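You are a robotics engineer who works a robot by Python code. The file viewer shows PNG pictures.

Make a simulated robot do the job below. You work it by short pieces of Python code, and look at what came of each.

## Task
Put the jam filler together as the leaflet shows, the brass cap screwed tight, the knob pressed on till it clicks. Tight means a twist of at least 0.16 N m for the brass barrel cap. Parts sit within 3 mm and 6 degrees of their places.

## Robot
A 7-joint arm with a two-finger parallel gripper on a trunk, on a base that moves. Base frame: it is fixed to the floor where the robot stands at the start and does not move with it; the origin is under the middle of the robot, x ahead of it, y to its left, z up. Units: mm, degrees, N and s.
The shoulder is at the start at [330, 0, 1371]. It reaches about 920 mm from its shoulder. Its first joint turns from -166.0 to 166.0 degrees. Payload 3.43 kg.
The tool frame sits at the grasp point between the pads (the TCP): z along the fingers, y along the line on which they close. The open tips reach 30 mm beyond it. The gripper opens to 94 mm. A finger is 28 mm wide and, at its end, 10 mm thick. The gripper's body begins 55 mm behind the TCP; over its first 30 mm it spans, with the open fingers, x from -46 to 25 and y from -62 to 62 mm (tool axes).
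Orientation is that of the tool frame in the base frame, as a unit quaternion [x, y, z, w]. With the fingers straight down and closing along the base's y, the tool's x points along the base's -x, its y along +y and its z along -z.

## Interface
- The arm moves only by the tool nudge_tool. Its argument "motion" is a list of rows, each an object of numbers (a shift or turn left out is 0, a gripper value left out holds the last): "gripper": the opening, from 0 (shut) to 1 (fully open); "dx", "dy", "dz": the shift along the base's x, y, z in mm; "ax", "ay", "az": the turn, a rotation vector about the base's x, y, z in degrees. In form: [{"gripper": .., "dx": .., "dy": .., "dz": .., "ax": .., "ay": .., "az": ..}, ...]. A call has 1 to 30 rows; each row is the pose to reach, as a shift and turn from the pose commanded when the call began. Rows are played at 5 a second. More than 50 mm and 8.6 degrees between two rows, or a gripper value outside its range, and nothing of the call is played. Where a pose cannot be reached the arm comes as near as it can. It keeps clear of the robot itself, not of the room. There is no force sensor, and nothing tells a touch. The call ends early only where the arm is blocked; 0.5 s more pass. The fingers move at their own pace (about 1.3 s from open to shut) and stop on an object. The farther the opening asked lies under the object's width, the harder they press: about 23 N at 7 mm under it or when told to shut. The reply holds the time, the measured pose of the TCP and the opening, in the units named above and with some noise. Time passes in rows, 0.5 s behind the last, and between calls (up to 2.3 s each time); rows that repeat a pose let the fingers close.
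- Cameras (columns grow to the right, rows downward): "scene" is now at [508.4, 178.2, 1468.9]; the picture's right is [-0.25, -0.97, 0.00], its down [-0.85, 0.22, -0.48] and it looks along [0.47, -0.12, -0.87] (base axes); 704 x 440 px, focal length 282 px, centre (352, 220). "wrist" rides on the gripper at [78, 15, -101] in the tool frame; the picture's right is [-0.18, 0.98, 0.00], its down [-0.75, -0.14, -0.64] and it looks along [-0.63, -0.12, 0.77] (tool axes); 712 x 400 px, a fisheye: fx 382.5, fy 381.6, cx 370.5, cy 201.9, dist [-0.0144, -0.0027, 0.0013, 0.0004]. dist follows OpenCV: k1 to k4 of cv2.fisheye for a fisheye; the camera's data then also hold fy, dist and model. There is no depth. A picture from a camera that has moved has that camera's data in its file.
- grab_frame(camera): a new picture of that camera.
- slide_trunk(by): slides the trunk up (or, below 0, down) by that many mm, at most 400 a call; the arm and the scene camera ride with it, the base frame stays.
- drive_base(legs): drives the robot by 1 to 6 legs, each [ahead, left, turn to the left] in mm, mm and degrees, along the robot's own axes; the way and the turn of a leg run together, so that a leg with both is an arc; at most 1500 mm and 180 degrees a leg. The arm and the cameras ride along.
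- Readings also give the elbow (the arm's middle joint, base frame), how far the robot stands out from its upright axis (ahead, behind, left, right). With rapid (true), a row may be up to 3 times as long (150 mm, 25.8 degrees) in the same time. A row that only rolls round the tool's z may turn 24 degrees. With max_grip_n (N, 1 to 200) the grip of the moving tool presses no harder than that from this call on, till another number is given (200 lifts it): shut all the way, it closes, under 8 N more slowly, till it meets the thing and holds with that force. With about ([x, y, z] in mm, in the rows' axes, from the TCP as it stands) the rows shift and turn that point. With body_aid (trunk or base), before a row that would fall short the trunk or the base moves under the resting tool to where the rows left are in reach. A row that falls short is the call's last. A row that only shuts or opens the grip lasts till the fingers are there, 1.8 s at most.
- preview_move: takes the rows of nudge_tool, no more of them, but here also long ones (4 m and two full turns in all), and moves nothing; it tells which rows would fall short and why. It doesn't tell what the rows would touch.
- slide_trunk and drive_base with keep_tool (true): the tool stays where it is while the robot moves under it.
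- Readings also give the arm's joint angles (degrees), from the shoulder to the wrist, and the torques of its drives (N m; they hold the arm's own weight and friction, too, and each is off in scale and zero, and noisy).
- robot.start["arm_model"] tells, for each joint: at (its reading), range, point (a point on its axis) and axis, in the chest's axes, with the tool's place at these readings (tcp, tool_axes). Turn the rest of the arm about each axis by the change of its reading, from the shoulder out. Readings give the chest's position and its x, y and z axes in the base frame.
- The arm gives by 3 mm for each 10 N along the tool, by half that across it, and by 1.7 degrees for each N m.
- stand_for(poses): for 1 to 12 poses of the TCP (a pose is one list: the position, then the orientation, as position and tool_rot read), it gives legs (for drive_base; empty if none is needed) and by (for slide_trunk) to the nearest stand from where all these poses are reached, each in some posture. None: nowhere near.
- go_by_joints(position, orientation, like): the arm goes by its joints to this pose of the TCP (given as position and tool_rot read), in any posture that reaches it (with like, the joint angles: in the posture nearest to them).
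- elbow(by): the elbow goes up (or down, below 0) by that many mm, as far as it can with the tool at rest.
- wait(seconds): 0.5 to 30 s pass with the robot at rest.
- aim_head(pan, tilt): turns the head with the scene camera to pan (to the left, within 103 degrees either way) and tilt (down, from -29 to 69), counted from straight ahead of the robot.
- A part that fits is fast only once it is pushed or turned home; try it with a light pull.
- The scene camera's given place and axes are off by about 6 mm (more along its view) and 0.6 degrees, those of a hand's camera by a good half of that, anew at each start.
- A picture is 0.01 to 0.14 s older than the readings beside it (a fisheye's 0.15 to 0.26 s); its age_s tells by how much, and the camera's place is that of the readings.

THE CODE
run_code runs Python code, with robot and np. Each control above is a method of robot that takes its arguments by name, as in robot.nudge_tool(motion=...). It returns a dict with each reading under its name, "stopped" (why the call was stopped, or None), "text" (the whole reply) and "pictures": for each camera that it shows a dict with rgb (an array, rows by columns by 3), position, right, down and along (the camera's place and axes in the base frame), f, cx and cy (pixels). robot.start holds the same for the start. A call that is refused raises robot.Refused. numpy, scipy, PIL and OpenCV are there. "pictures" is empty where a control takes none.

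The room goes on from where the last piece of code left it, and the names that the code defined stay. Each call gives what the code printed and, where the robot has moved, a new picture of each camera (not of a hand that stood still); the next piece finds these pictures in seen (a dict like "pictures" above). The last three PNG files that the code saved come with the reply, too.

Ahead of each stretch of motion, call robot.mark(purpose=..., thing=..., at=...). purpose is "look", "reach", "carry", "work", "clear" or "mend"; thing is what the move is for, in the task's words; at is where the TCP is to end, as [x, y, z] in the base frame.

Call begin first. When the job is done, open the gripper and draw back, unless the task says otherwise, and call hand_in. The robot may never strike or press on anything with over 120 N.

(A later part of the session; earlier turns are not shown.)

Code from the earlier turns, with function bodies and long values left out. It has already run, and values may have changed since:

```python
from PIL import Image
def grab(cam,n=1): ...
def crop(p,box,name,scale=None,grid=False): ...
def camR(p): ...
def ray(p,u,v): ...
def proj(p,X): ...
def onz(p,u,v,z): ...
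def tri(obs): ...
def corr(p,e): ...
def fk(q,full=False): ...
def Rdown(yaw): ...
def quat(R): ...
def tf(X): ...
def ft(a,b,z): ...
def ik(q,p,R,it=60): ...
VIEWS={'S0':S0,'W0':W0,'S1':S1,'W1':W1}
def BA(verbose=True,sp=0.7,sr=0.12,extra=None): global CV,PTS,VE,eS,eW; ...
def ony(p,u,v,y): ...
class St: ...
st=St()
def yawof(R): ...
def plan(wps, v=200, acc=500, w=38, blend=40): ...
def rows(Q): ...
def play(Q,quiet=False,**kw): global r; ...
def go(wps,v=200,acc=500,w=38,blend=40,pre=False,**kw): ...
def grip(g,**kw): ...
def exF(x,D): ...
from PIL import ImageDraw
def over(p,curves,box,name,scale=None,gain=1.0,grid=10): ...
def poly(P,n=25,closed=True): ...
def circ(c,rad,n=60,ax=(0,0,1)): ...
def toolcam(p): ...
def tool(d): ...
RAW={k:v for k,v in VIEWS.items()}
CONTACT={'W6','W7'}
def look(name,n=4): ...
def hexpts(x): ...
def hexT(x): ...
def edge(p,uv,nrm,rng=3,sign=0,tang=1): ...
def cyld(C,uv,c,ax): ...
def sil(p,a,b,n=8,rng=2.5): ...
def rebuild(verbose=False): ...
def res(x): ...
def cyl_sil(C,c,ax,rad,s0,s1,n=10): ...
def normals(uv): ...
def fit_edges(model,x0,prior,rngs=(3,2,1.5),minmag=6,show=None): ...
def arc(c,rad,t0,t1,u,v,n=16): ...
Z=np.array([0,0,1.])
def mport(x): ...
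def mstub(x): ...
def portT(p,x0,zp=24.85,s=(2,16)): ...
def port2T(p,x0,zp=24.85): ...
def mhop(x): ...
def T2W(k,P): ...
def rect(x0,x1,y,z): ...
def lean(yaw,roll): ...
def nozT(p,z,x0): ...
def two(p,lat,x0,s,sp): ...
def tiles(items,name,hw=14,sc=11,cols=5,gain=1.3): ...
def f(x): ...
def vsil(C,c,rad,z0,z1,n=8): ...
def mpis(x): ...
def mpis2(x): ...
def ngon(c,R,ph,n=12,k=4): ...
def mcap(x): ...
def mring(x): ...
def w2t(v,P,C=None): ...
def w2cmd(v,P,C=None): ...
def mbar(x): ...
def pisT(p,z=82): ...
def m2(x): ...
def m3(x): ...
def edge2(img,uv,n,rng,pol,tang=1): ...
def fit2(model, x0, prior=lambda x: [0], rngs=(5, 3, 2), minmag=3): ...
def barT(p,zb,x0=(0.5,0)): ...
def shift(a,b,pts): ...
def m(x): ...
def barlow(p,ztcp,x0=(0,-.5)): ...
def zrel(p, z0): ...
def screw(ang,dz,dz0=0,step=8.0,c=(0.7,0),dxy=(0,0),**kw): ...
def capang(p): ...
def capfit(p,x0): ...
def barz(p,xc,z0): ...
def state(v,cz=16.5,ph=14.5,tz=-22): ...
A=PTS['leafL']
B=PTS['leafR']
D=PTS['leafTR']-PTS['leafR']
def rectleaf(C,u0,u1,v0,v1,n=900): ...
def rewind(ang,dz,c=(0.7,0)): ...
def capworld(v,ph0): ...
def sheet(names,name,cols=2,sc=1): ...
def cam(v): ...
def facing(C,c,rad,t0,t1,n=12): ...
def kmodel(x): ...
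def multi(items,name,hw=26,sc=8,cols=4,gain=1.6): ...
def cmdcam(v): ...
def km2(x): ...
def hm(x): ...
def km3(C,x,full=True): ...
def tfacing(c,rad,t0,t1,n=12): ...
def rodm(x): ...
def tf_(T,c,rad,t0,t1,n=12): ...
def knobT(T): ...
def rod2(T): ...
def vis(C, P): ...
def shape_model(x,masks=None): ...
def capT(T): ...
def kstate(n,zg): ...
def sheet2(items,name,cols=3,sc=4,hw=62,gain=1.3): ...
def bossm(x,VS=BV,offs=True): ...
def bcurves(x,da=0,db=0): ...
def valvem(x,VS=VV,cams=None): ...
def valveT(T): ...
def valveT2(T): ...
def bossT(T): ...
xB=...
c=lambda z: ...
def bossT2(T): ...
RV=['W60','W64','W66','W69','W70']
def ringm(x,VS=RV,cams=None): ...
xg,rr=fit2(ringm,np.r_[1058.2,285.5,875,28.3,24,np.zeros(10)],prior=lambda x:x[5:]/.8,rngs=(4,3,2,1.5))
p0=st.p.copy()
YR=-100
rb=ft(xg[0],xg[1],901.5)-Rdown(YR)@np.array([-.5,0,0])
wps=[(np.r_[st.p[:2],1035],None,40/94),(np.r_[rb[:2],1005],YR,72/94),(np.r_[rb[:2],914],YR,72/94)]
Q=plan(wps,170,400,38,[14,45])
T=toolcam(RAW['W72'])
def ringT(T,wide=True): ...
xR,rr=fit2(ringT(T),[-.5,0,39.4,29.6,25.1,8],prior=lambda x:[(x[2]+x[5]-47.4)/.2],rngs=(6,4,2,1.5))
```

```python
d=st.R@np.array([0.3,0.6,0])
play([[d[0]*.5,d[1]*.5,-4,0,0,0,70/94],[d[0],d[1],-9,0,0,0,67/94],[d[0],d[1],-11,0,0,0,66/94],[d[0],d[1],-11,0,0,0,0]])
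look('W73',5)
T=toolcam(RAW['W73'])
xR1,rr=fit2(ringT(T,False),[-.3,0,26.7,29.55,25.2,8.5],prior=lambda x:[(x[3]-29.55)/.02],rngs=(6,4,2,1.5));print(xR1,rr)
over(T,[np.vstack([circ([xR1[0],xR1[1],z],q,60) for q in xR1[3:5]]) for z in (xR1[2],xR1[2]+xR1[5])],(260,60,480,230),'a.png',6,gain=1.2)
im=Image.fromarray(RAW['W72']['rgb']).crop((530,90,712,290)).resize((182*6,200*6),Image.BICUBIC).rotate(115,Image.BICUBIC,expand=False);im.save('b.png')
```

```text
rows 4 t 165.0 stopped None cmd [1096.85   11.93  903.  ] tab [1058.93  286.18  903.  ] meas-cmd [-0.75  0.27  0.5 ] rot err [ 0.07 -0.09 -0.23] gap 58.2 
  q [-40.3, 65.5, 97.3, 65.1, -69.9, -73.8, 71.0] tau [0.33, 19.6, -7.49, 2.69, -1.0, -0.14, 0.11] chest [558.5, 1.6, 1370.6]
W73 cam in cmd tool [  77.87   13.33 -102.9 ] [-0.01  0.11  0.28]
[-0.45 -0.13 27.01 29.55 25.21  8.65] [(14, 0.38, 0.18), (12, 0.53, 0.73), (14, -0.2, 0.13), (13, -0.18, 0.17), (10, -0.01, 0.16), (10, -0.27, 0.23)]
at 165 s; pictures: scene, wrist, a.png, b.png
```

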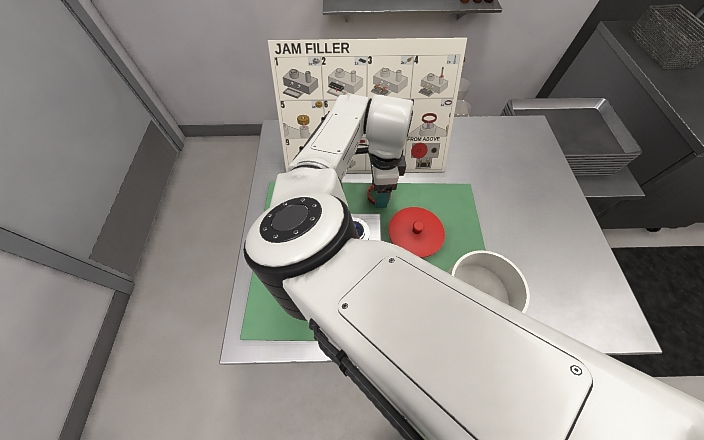

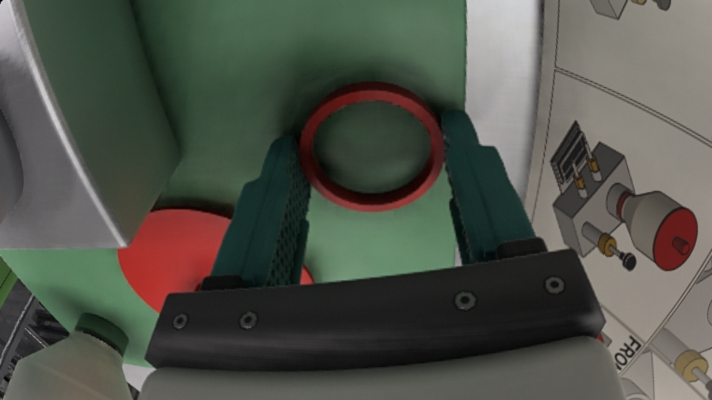

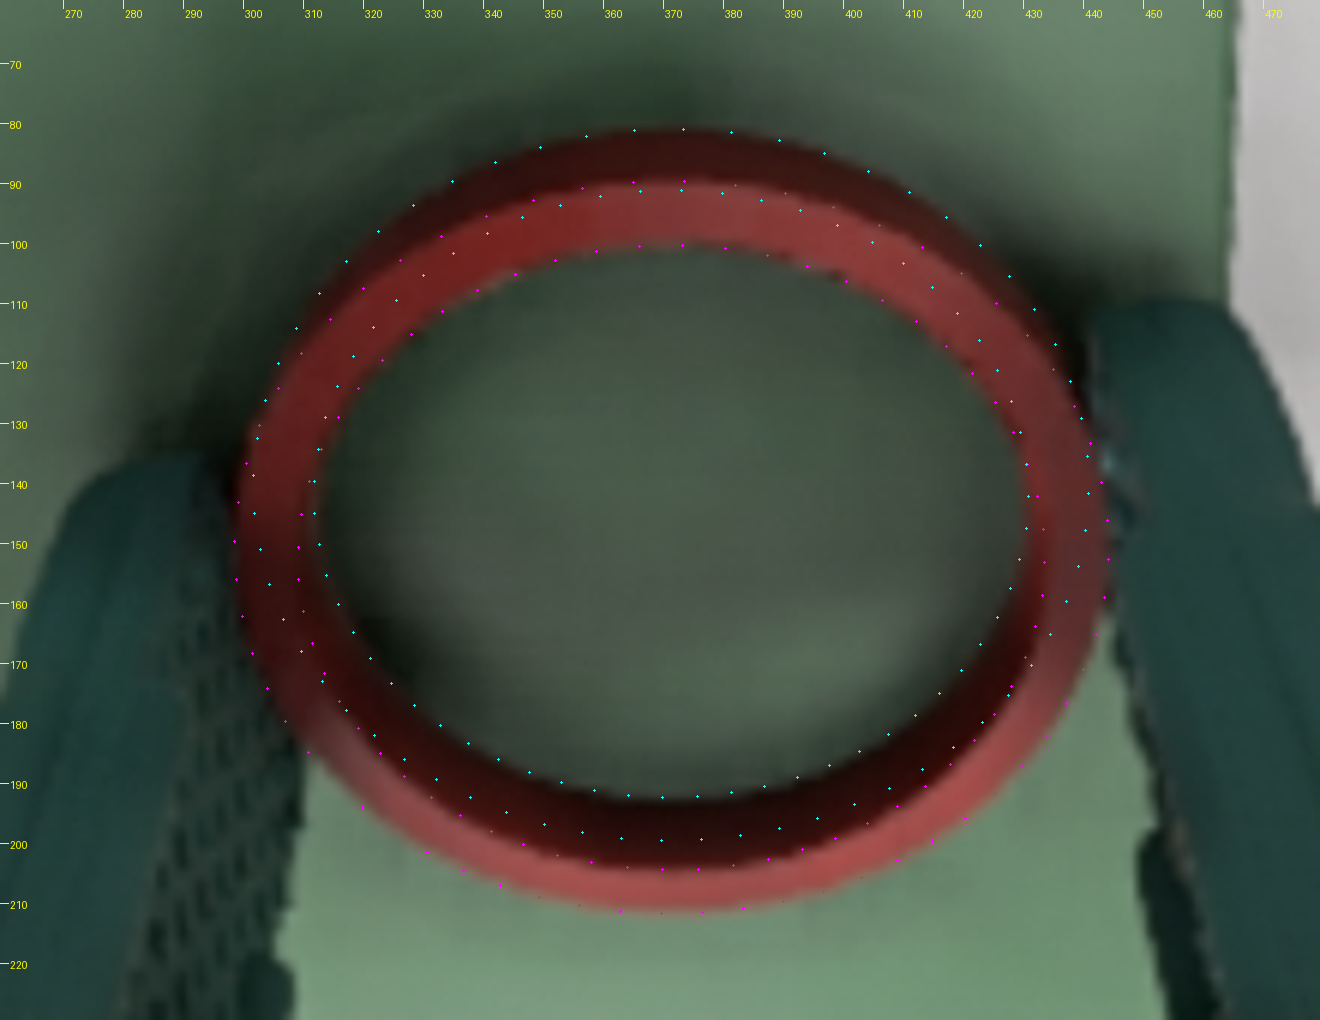

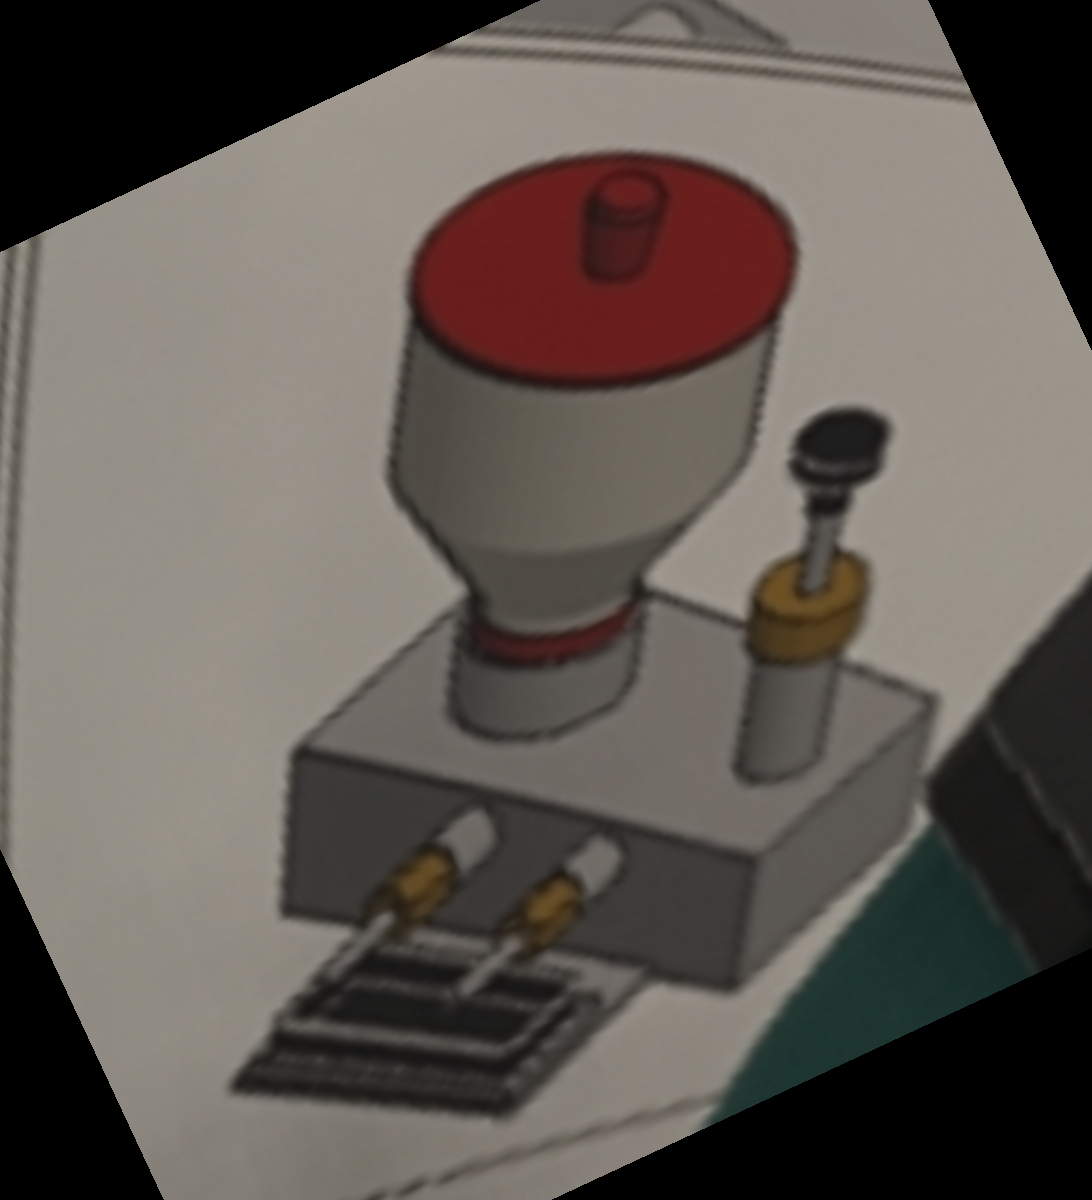

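```python
BOSS=np.array([971.3,111.7,961.5])
tb=BOSS+[0,0,4.5]-st.R@np.array([-.45,-.13,35.65])
robot.mark(purpose='carry',thing='red ring',at=list(tb+[0,0,-14.5]))
wps=[(np.r_[st.p[:2],1015],None,None),(np.r_[tb[:2],1040],None,None),(tb,None,None)]
Q=plan(wps,170,400,38,[55,18]);print(np.array([np.r_[tf(st.p+q[:3]),q[5],q[6]*94] for q in Q]).round(1))
play(Q)
look('W74',6)
T=toolcam(RAW['W74'])
def bossT3(T):
    def m(x):
        x0,y0,zn,Ro,Ri,Rs,ds,db=x;c=lambda z:np.array([x0,y0,z])
        return [(T,tf_(T,c(zn),Ri,35,135,12),c(zn),1),(T,tf_(T,c(zn),Ri,-135,-35,12),c(zn),1),
              (T,tf_(T,c(zn+ds),Rs,-60,60,12),c(zn+ds),-1),(T,tf_(T,c(zn+db),Rs,-60,60,12),c(zn+db),1)]
    return m
xB3,rr=fit2(bossT3(T),np.r_[-.45,-.13,40.2,xB[3:]],prior=lambda x:(x[3:]-xB[3:])/.05,rngs=(3,2,1.5));print(xB3,rr)
c=lambda z:np.array([xB3[0],xB3[1],z])
over(T,[circ(c(xB3[2]),xB3[3],60),circ(c(xB3[2]),xB3[4],60),circ(c(xB3[2]+xB3[6]),xB3[5],60),circ(c(xB3[2]+xB3[7]),xB3[5],60),np.vstack([circ([xR1[0],xR1[1],z],xR1[4],40) for z in (xR1[2],xR1[2]+xR1[5])])],(280,35,460,220),'a.png',6,gain=1.2)
```

```text
[[1058.9  286.2  910.4    0.     0. ]
 [1058.9  286.2  932.6    0.     0. ]
 [1058.8  286.2  965.     0.     0. ]
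 [1051.1  289.7  996.3    0.     0. ]
 [1029.   299.6 1017.4    0.     0. ]
 [1000.1  312.6 1025.1    0.     0. ]
 [ 970.6  325.8 1030.1    0.     0. ]
 [ 941.1  339.  1035.1    0.     0. ]
 [ 914.   351.1 1031.     0.     0. ]
 [ 912.5  351.8 1009.1    0.     0. ]
 [ 912.5  351.8 1001.6    0.     0. ]]
rows 11 t 167.7 stopped None cmd [ 971.51  112.12 1001.65] tab [ 912.49  351.8  1001.65] meas-cmd [ 1.29 -0.72  0.65] rot err [ 0.07 -0.09 -0.39] gap 58.2 
  q [-68.6, 74.7, 101.6, 100.4, -72.6, -81.8, 65.7] tau [-0.7, 16.11, -7.91, 2.11, -0.71, -0.09, 0.2] chest [557.7, 0.4, 1371.7]
W74 cam in cmd tool [  78.32   15.83 -102.85] [-0.09  0.06  0.37]
[ 0.05 -0.37 38.17 23.61 21.37 32.85 10.82 37.84] [(9, 0.39, 0.56), (7, 0.41, 0.71), (10, -0.2, 0.21), (12, 0.1, 0.21)]
at 168 s; pictures: scene, wrist, a.png
```

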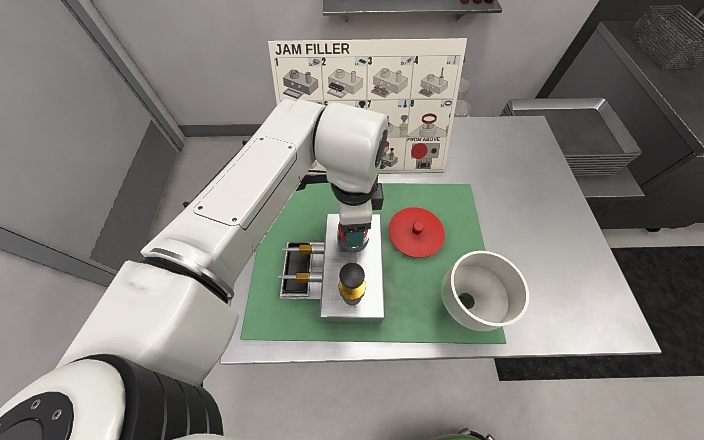

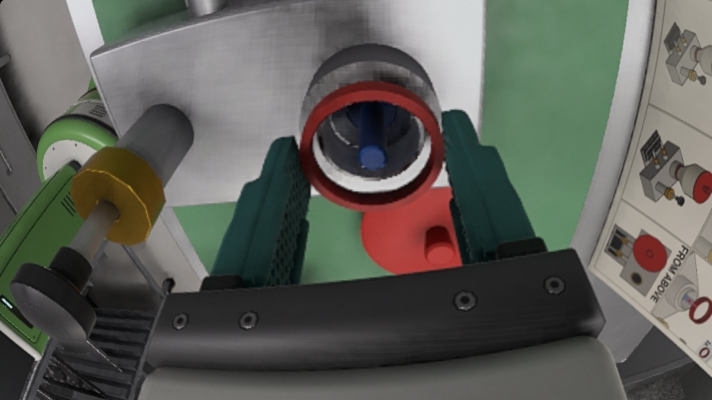

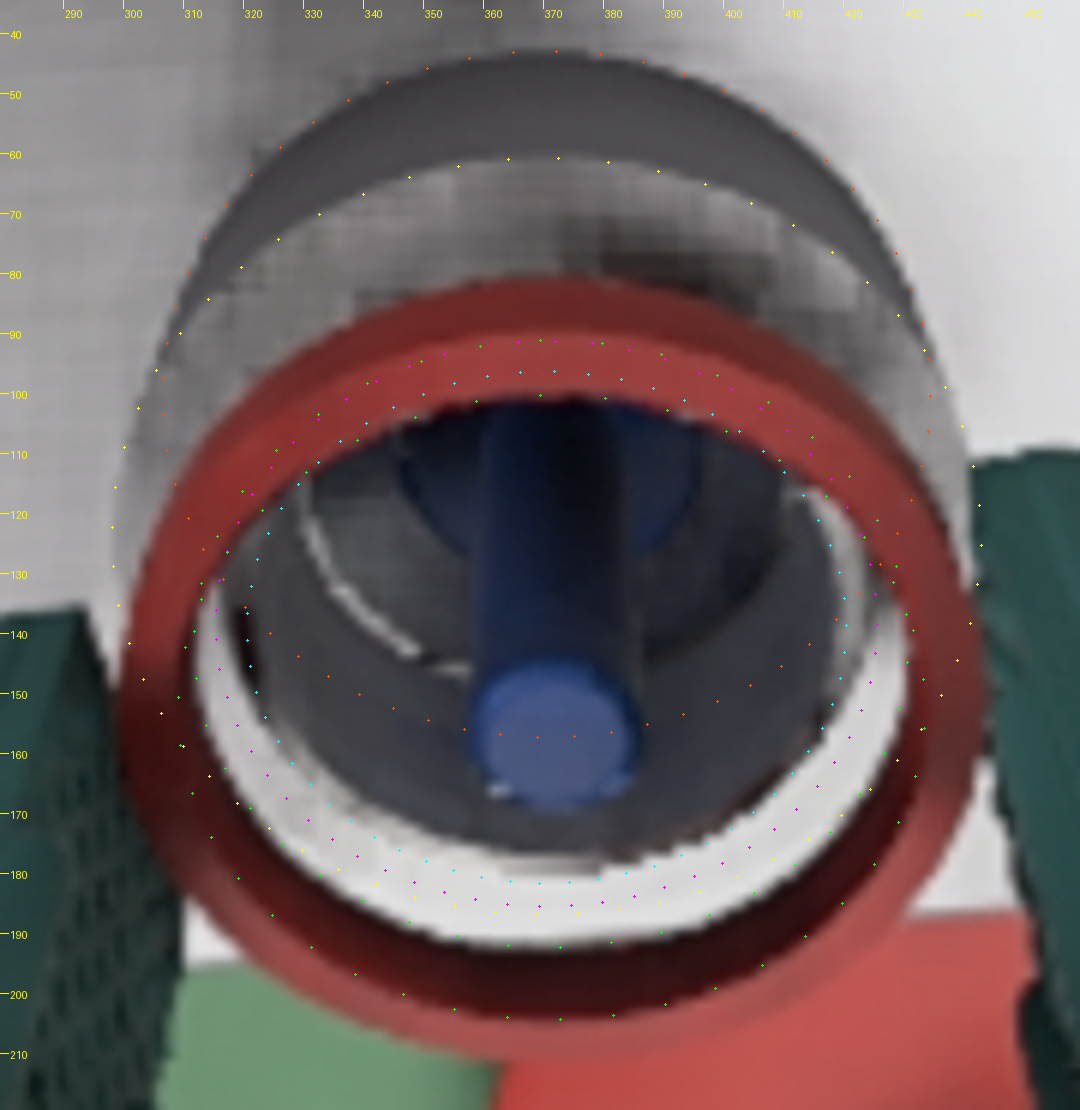

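```python
d=st.R@np.array([-.35,-.3,0])
play([[d[0],d[1],-z,0,0,0,0] for z in (2.5,6,10,13.5,15.8,17)])
look('W75',6);CONTACT.add('W75') if isinstance(CONTACT,set) else CONTACT.append('W75')
T=toolcam(RAW['W75'])
xR2,rr=fit2(ringT(T,False),xR1,prior=lambda x:[(x[3]-29.55)/.02,(x[5]-8.65)/.1],rngs=(2,1.5));print(xR2,rr)
def bossT4(T):
    def m(x):
        x0,y0,zn,Ro,Ri,Rs,ds,db=x;c=lambda z:np.array([x0,y0,z])
        return [(T,tf_(T,c(zn+ds),Rs,-60,60,12),c(zn+ds),-1),(T,tf_(T,c(zn+db),Rs,-60,60,12),c(zn+db),1)]
    return m
xB4,rr=fit2(bossT4(T),np.r_[-.45,-.13,25,xB[3:]],prior=lambda x:np.r_[(x[3:]-xB[3:])/.05,(x[0]+.5)/.3],rngs=(3,2,1.5));print(xB4,rr)
c=lambda z:np.array([xB4[0],xB4[1],z])
over(T,[circ(c(xB4[2]),xB4[3],60),circ(c(xB4[2]),xB4[4],60),circ(c(xB4[2]+xB4[6]),xB4[5],60),circ(c(xB4[2]+xB4[7]),xB4[5],60),np.vstack([circ([xR1[0],xR1[1],xR1[2]],xR1[4],40),circ([xR1[0],xR1[1],xR1[2]+xR1[5]],xR1[3],40)])],(280,35,460,220),'a.png',6,gain=1.2)
```

```text
rows 6 t 168.9 stopped None cmd [971.15 111.83 984.65] tab [912.22 351.42 984.65] meas-cmd [ 1.55 -0.83  5.15] rot err [ 0.09  0.07 -0.23] gap 58.2 
  q [-68.4, 73.5, 102.5, 99.3, -71.4, -81.0, 66.1] tau [-0.66, 13.48, -4.57, 1.46, 0.37, 0.55, 0.09] chest [557.2, 0.2, 1372.0]
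W75 cam in cmd tool [  76.91   14.82 -106.45] [0.15 0.25 0.29]
[-0.58 -0.11 27.39 29.55 25.65  8.66] [(9, 0.08, 0.3), (0, 0, 0), (14, -0.03, 0.23), (1, -1.33, 0.0), (10, 0.1, 0.2), (10, 0.0, 0.18)]
[-0.11  0.48 25.81 23.61 21.43 32.85 10.82 37.84] [(9, 0.01, 0.21), (12, -0.0, 0.18)]
at 169 s; pictures: scene, wrist, a.png
```

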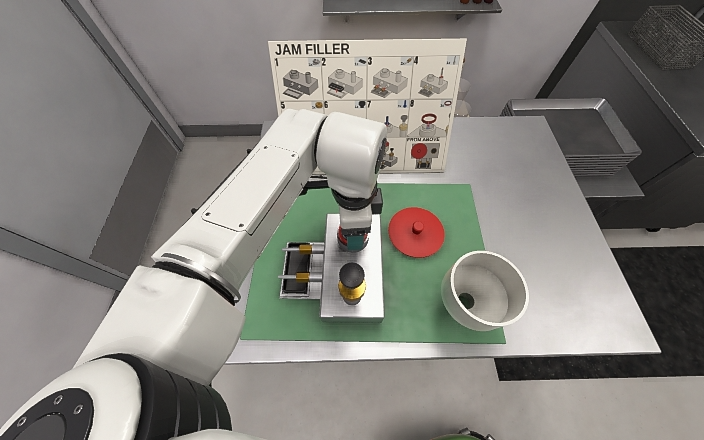

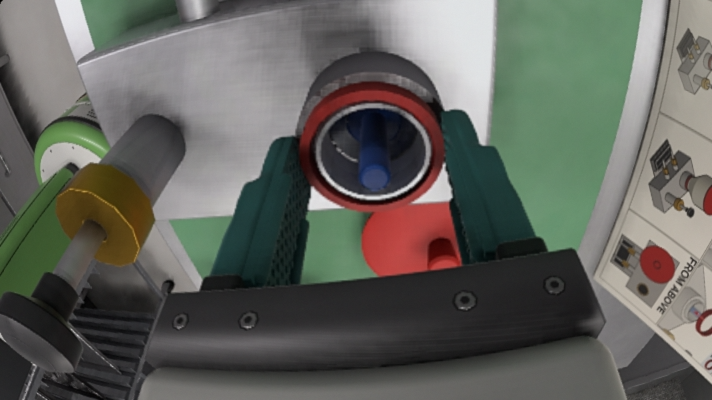

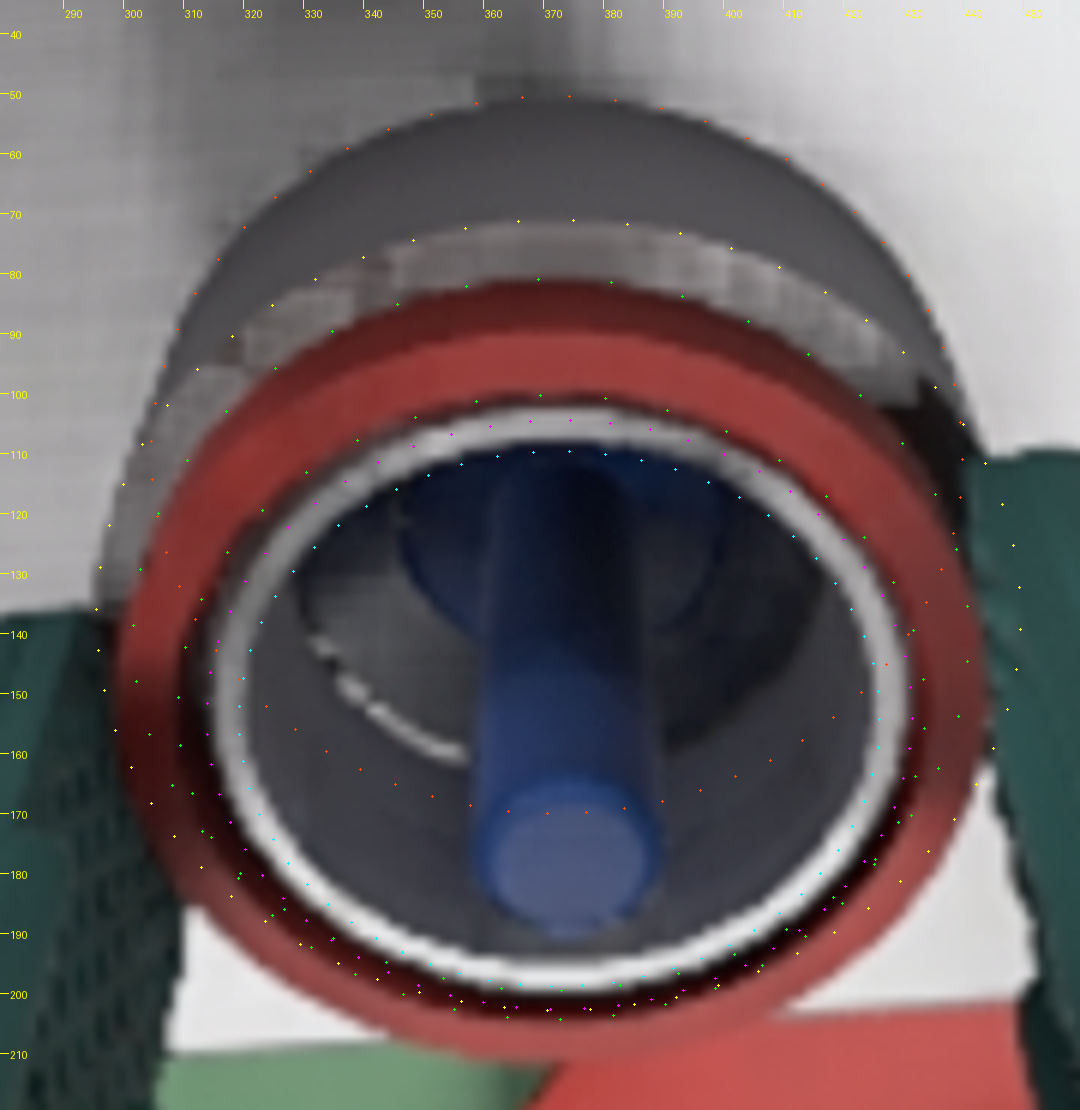

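```python
def neckT(T):
    def m(x):
        x0,y0,zn,Ro,Ri=x;c=np.array([x0,y0,zn])
        return [(T,tf_(T,c,Ri,0,355,36),c,1),(T,tf_(T,c,Ro,0,355,36),c,-1)]
    return m
for zn in (26.5,27.5,28.5):
    xN,rr=fit2(neckT(T),[-.5,.4,zn,23.4,21],prior=lambda x:[(x[2]-zn)/.01],rngs=(3,2,1.5));print(xN,rr)
hb=ft(791,129,880)
def sheet3(items,name,cols=3,sc=5,hw=50,gain=1.4):
    T=[]
    for v,c in items:
        C=cam(v);u,w=proj(C,c).round().astype(int);rgb=(255*(C['rgb']/255.)**(1/gain)).astype(np.uint8)
        crop(rgb,(u-hw,w-hw,u+hw,w+hw),'/tmp/t.bmp',sc,grid=20);im=Image.open('/tmp/t.bmp').copy();ImageDraw.Draw(im).text((200,20),v,fill=(255,0,0));T.append(im)
    w=2*hw*sc+4;o=Image.new('RGB',(w*min(cols,len(T)),w*((len(T)-1)//cols+1)))
    for i,t in enumerate(T):o.paste(t,(w*(i%cols),w*(i//cols)))
    o.save(name)
sheet3([(v,hb) for v in ('W19','W20','W29','W72','W73','W66')],'a.png',hw=55,sc=5)
```

```text
[ 0.79  0.65 26.5  23.13 21.07] [(36, -0.0, 0.22), (36, 0.01, 0.19)]
[ 0.16  0.54 27.5  23.3  21.23] [(36, 0.0, 0.21), (36, 0.03, 0.19)]
[-0.48  0.42 28.5  23.48 21.39] [(36, 0.01, 0.22), (36, 0.05, 0.19)]
at 169 s; pictures: a.png
```

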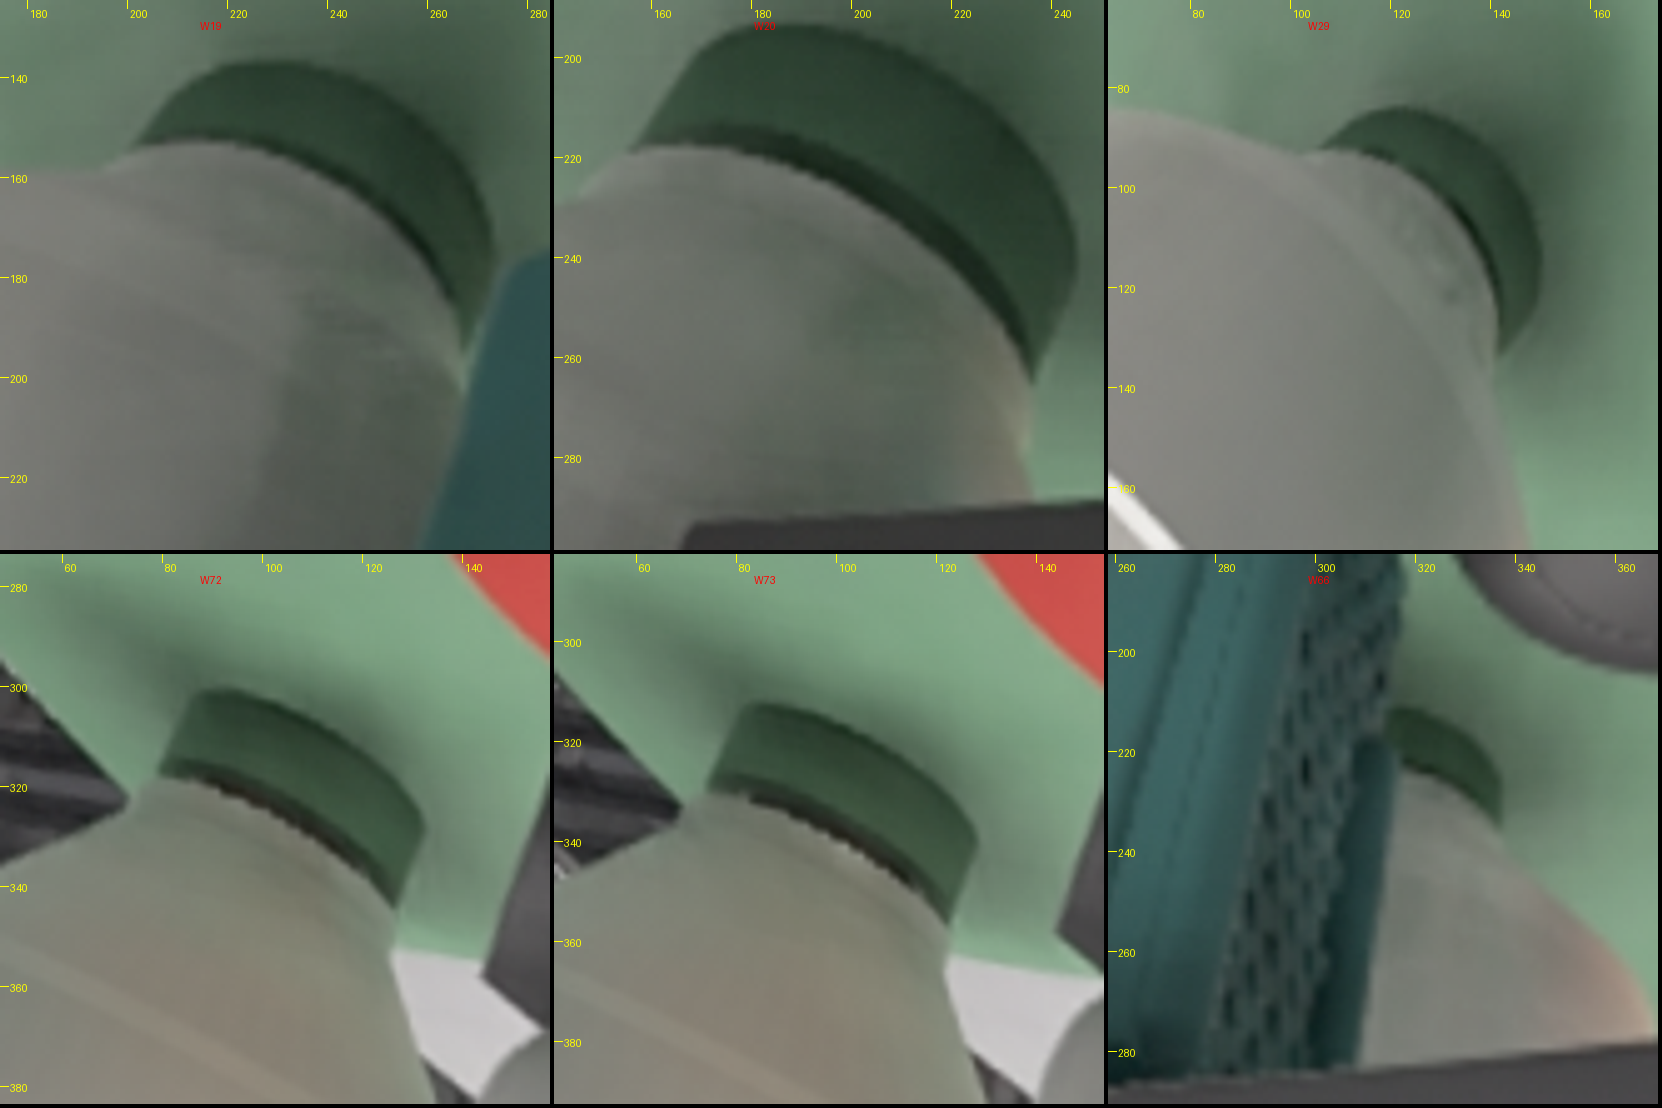

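```python
FV=['W19','W20','W29','W72','W73']
def footm(x):
    a,b,Rf,zt,Rw=x[:5];out=[]
    for i,v in enumerate(FV):
        C=cam(v);da,db=x[5+2*i],x[6+2*i];c=lambda z:ft(a+da,b+db,z)
        out+=[(C,facing(C,c(866.6),Rf,-80,70,16),c(866.6),1,[0,1,0]),(C,facing(C,c(zt),Rw,-70,60,16),c(zt),-1,[.5,0,.5])]
        if v!='W29': out+=[(C,P,c(875),1,[0,1,0]) for P in cyl_sil(C,c(0),Z,Rf,868,879,6)]
    return out
xf,rr=fit2(footm,np.r_[791,129,26,885,26,np.zeros(10)],prior=lambda x:x[5:]/1.,rngs=(7,4,2,1.5));print(xf,rr)
multi([(cam(v),[circ(ft(xf[0]+xf[5+2*i],xf[1]+xf[6+2*i],z),q,50) for z,q in((866.6,xf[2]),(xf[3],xf[4]))],hb) for i,v in enumerate(FV)],'a.png',hw=55,sc=5,cols=3,gain=1.5)
try: print(A,B,D)
except Exception as e: print(e)
```

```text
[790.87 128.06  26.82 888.75  29.1    1.12   0.15   0.23  -0.35  -0.31   1.35   0.3    0.37  -3.7   -4.  ] [(16, 0.1, 0.29), (16, -0.06, 0.51), (5, 0.14, 0.4), (6, 0.55, 0.29), (16, -0.09, 0.16), (16, 0.09, 0.16), (6, -0.18, 0.05), (6, -0.08, 0.11), (16, 0.09, 0.15), (16, -0.01, 0.22), (16, 0.06, 0.14), (15, -0.1, 0.15), (6, 0.09, 0.16), (6, 0.04, 0.11), (16, 0.01, 0.16), (15, 0.11, 0.17), (6, -0.38, 0.11), (6, -0.14, 0.12)]
[1226.41  228.79  861.05] [1126.52 -179.85  861.82] [146.28 -34.71 259.51]
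at 169 s; pictures: a.png
```

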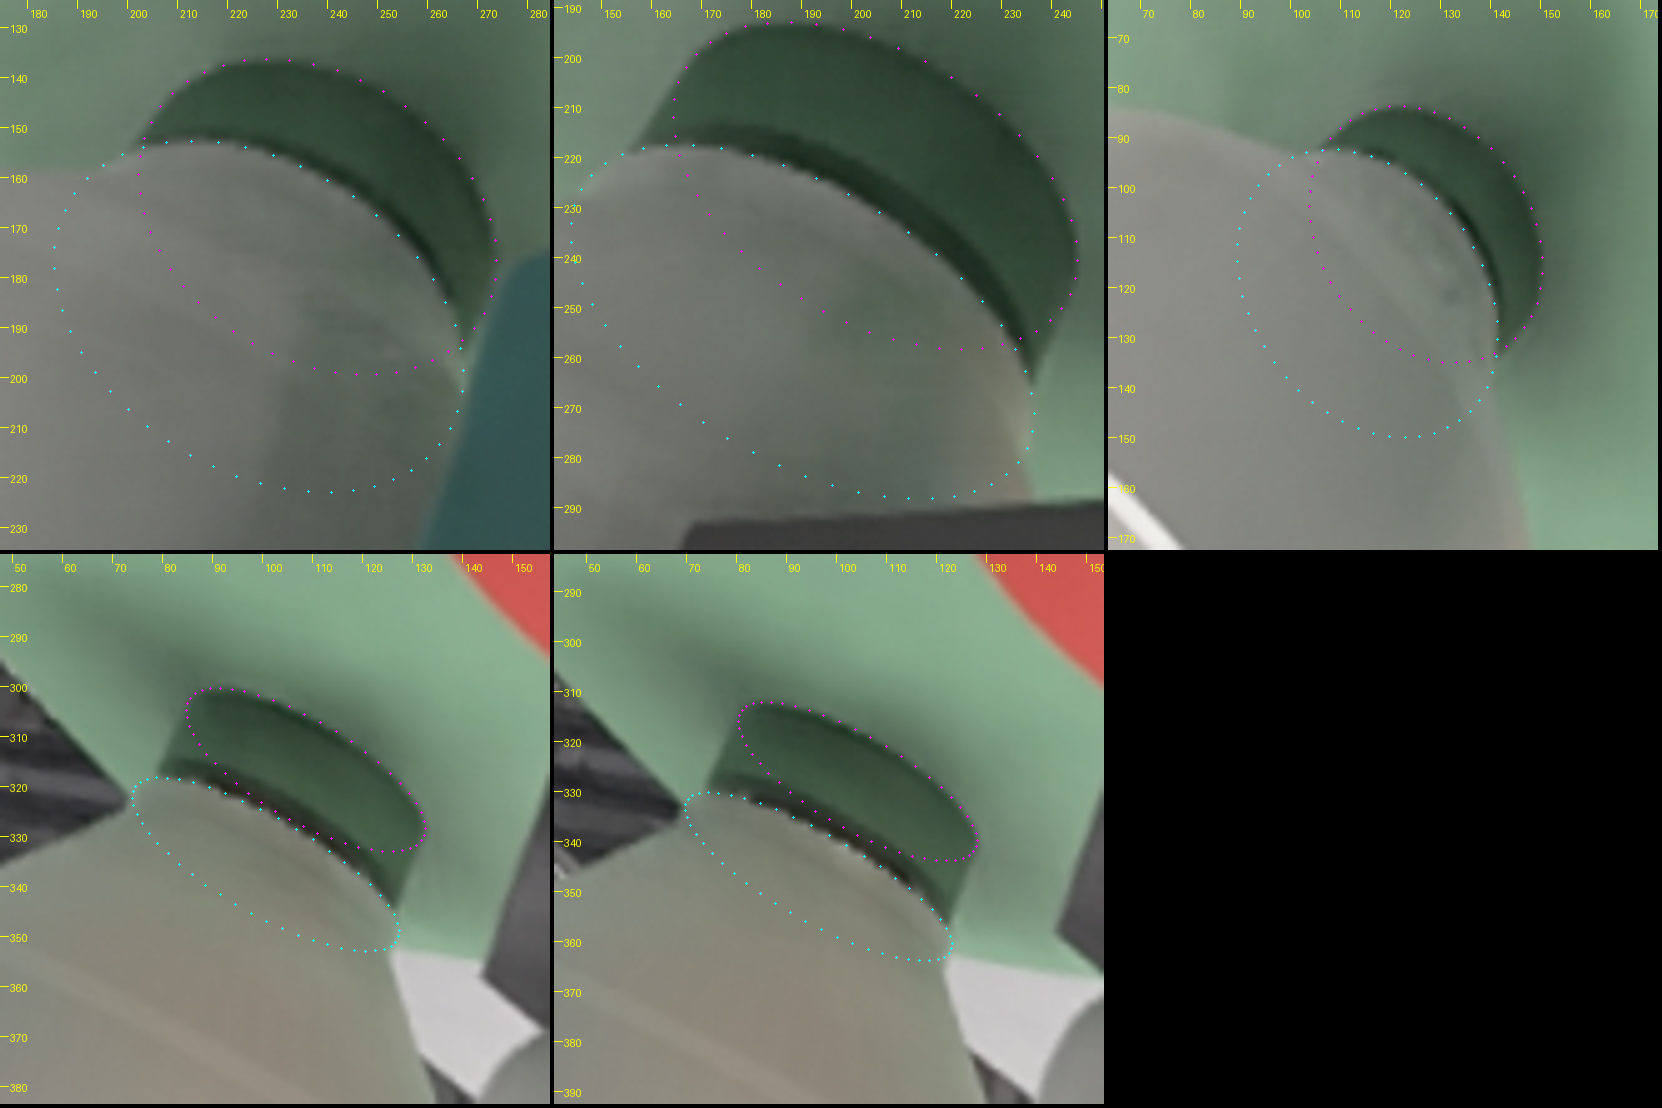

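```python
def leafpt(u,v): return A+u*(B-A)+v*D
for nm,(u,v) in {'p9':(.14,.15),'p10':(.38,.15)}.items():
    P=leafpt(u,v);o=[]
    for w in VIEWS:
        C=cam(w);d=P-C['position'];uv=proj(C,P)
        if d@C['along']/np.linalg.norm(d)>.3 and 20<uv[0]<C['rgb'].shape[1]-20 and 20<uv[1]<C['rgb'].shape[0]-20:
            s=np.linalg.norm(proj(C,leafpt(u+.02,v))-uv)*np.linalg.norm(proj(C,leafpt(u,v+.028))-uv)
            px=C['rgb'][int(uv[1])-15:int(uv[1])+15,int(uv[0])-15:int(uv[0])+15].reshape(-1,3)
            o.append((round(s**.5,1),w,uv.round(),int(np.percentile(px[:,0],80))))
    print(nm,sorted(o,key=lambda t:-t[0])[:14])
```

```text
p9 [(np.float64(10.3), 'W21', array([ 30., 177.]), 156), (np.float64(10.2), 'W22', array([ 39., 191.]), 159), (np.float64(9.9), 'W24', array([ 53., 212.]), 158), (np.float64(9.8), 'W23', array([ 53., 213.]), 169), (np.float64(7.2), 'W32', array([677., 334.]), 183), (np.float64(7.0), 'W31', array([660., 301.]), 189), (np.float64(6.8), 'W43', array([629., 286.]), 195), (np.float64(6.4), 'W51', array([180., 326.]), 58), (np.float64(6.4), 'W52', array([480., 355.]), 62), (np.float64(6.3), 'W29', array([509., 326.]), 97), (np.float64(6.3), 'W30', array([510., 328.]), 92), (np.float64(6.3), 'W42', array([260., 353.]), 58), (np.float64(6.2), 'W38', array([289., 356.]), 56), (np.float64(6.2), 'W47', array([381., 368.]), 76)]
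p10 [(np.float64(10.0), 'W32', array([597., 343.]), 120), (np.float64(9.5), 'W31', array([581., 302.]), 70), (np.float64(8.8), 'W26', array([680., 189.]), 175), (np.float64(8.2), 'W25', array([652., 161.]), 174), (np.float64(7.3), 'W53', array([678., 238.]), 162), (np.float64(7.2), 'W39', array([683., 226.]), 171), (np.float64(7.1), 'W19', array([638., 356.]), 171), (np.float64(7.0), 'W51', array([113., 281.]), 186), (np.float64(6.9), 'W62', array([684., 160.]), 167), (np.float64(6.9), 'W63', array([684., 160.]), 161), (np.float64(6.9), 'W65', array([685., 161.]), 168), (np.float64(6.9), 'W66', array([683., 159.]), 164), (np.float64(6.8), 'W43', array([555., 322.]), 53), (np.float64(6.8), 'W60', array([676., 150.]), 161)]
at 169 s; pictures: none, as the robot has not moved
```

```python
T_=[Image.fromarray((255*(rectleaf(cam(v),-0.0,.3,0.0,.33,750)/255.)**(1/1.2)).astype(np.uint8)) for v in ('W22','W23','W31')]+[Image.fromarray(rectleaf(cam('W26'),.24,.54,0,.33,750))]
w,h=T_[0].size;o=Image.new('RGB',(2*w,2*h))
for i,t in enumerate(T_):o.paste(t,(w*(i%2),h*(i//2)))
o.save('a.png')
```

```text
at 169 s; pictures: a.png
```

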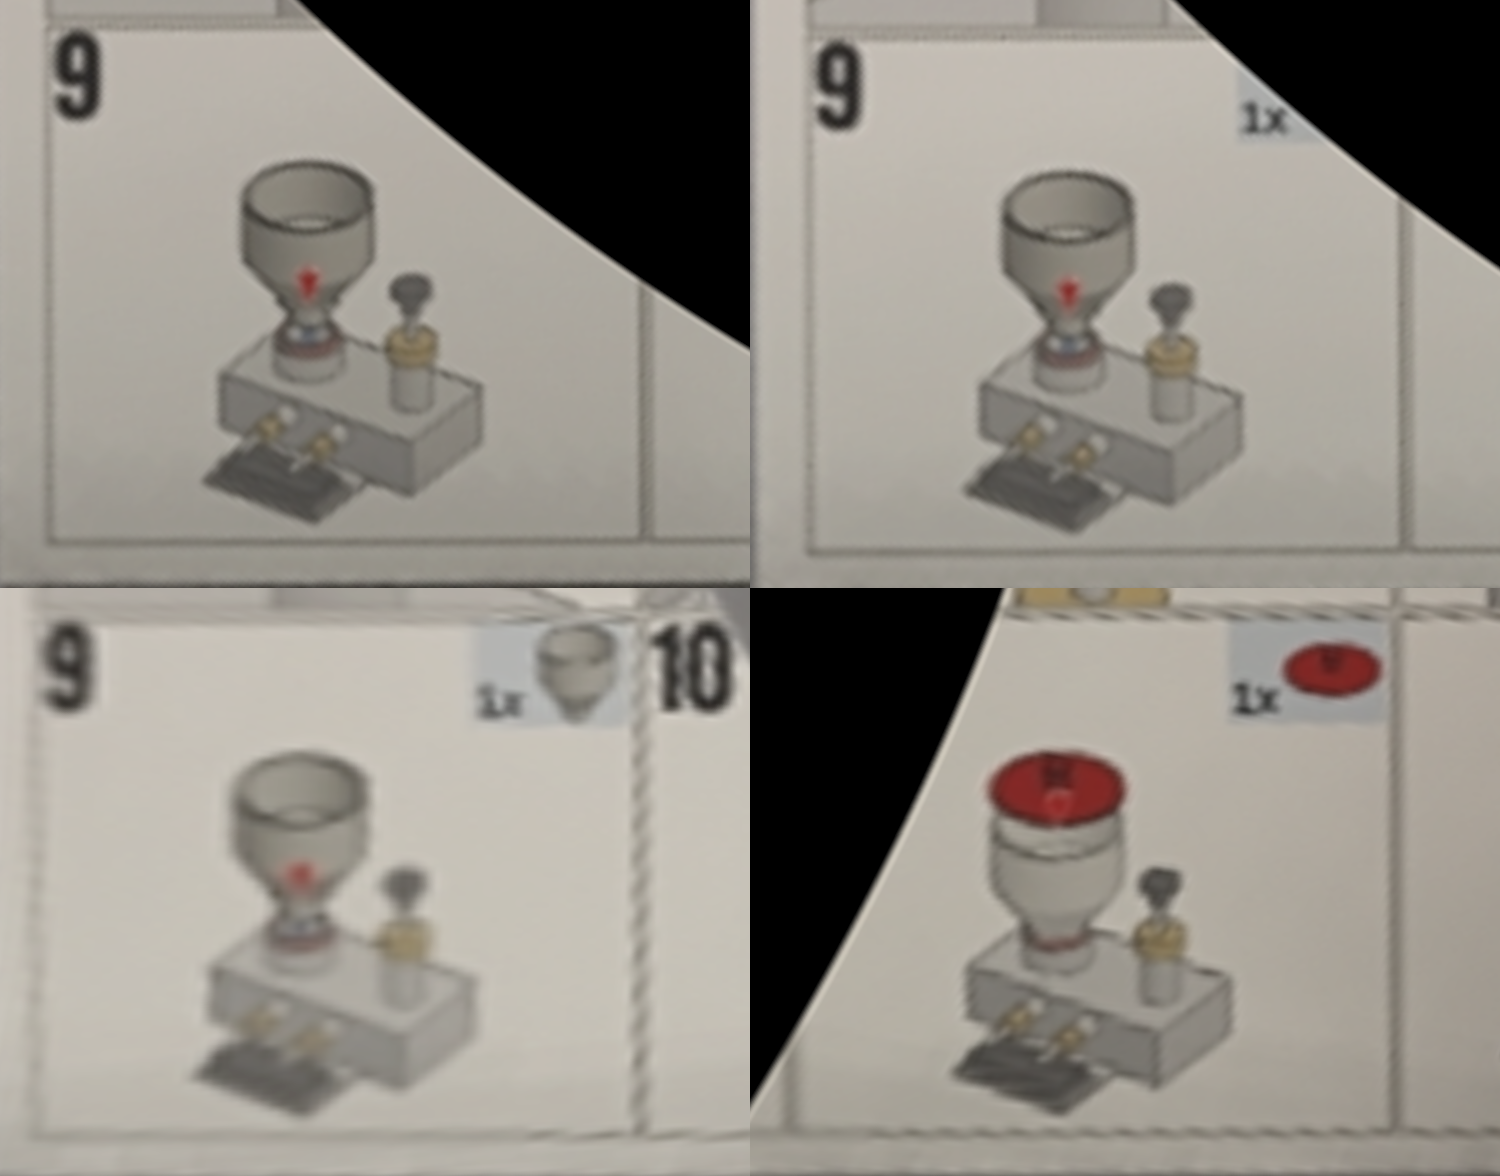

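```python
HV=['W27','W28','W29','W57']
def hm2(x):
    a,b,z,Ro,Ri=x[:5];out=[]
    for i,v in enumerate(HV):
        C=cam(v);c=ft(a+x[5+2*i],b+x[6+2*i],z)
        if v=='W57':
            out+=[(C,facing(C,c,Ro,10,50,12),c,-1),(C,facing(C,c,Ri,10,150,30),c,1),(C,facing(C,c,Ri,-150,-10,30),c,1),(C,facing(C,c,Ro,-50,-10,12),c,-1)]
        else: out+=[(C,facing(C,c,Ro,-80,80,24),c,-1),(C,circ(c,Ri,48),c,1)]
    return out
xh,rr=fit2(hm2,np.r_[791,128.3,1002,62.3,58,np.zeros(8)],prior=lambda x:x[5:]/.8,rngs=(6,4,2,1.5));print(xh,rr)
C=cam('W57');c=ft(xh[0]+xh[11],xh[1]+xh[12],xh[2])
over(C,[circ(c,xh[3],120),circ(c,xh[4],120),circ(c-[0,0,62],xh[4],90),circ(c-[0,0,xh[2]-866.6],17,40)],(0,0,300,240),'a.png',5)
YH=-70
HC=ft(xh[0],xh[1],xh[2]);rm=(xh[3]+xh[4])/2
hp=HC-Rdown(YH)@np.array([-.5,rm-.4,12]);print(hp,tf(hp))
wps=[(np.r_[st.p[:2],1060],None,70/94),(np.r_[hp[:2],1085],YH,28/94),(hp,YH,26/94)]
Q=plan(wps,190,400,38,[30,35]);print(np.array([np.r_[tf(st.p+q[:3]),q[5],q[6]*94] for q in Q]).round(1))
print(robot.preview_move(motion=rows(Q))['text'])
```

```text
[ 790.05  132.11 1002.78   61.23   56.69   -0.12    0.14   -0.74    0.12   -0.1     0.68    2.63   -4.  ] [(24, -0.0, 0.16), (48, 0.1, 0.12), (24, -0.01, 0.11), (48, 0.09, 0.12), (21, -0.1, 0.12), (37, -0.11, 0.26), (0, 0, 0), (0, 0, 0), (30, -0.06, 0.17), (11, 0.13, 0.25)]
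[ 742.77  -89.47 1014.78] [ 741.51   99.36 1014.78]
[[ 912.2  351.4  992.2    0.     7. ]
 [ 912.2  351.4 1014.8    0.    28. ]
 [ 909.6  347.5 1049.4    0.5   59.2]
 [ 891.3  320.6 1063.1    3.7   64.9]
 [ 870.7  290.1 1066.1    7.3   59.8]
 [ 850.1  259.7 1069.1   10.9   54.7]
 [ 829.5  229.2 1072.1   14.5   49.6]
 [ 808.9  198.8 1075.1   18.2   44.6]
 [ 788.2  168.3 1078.2   21.8   39.5]
 [ 767.6  137.9 1081.2   25.4   34.4]
 [ 747.5  108.2 1077.2   28.9   29.3]
 [ 741.5   99.4 1044.9   30.    26.9]
 [ 741.5   99.4 1022.3   30.    26.2]
 [ 741.5   99.4 1014.8   30.    26. ]]
every row is in reach
at 169 s; pictures: scene, wrist, a.png
```

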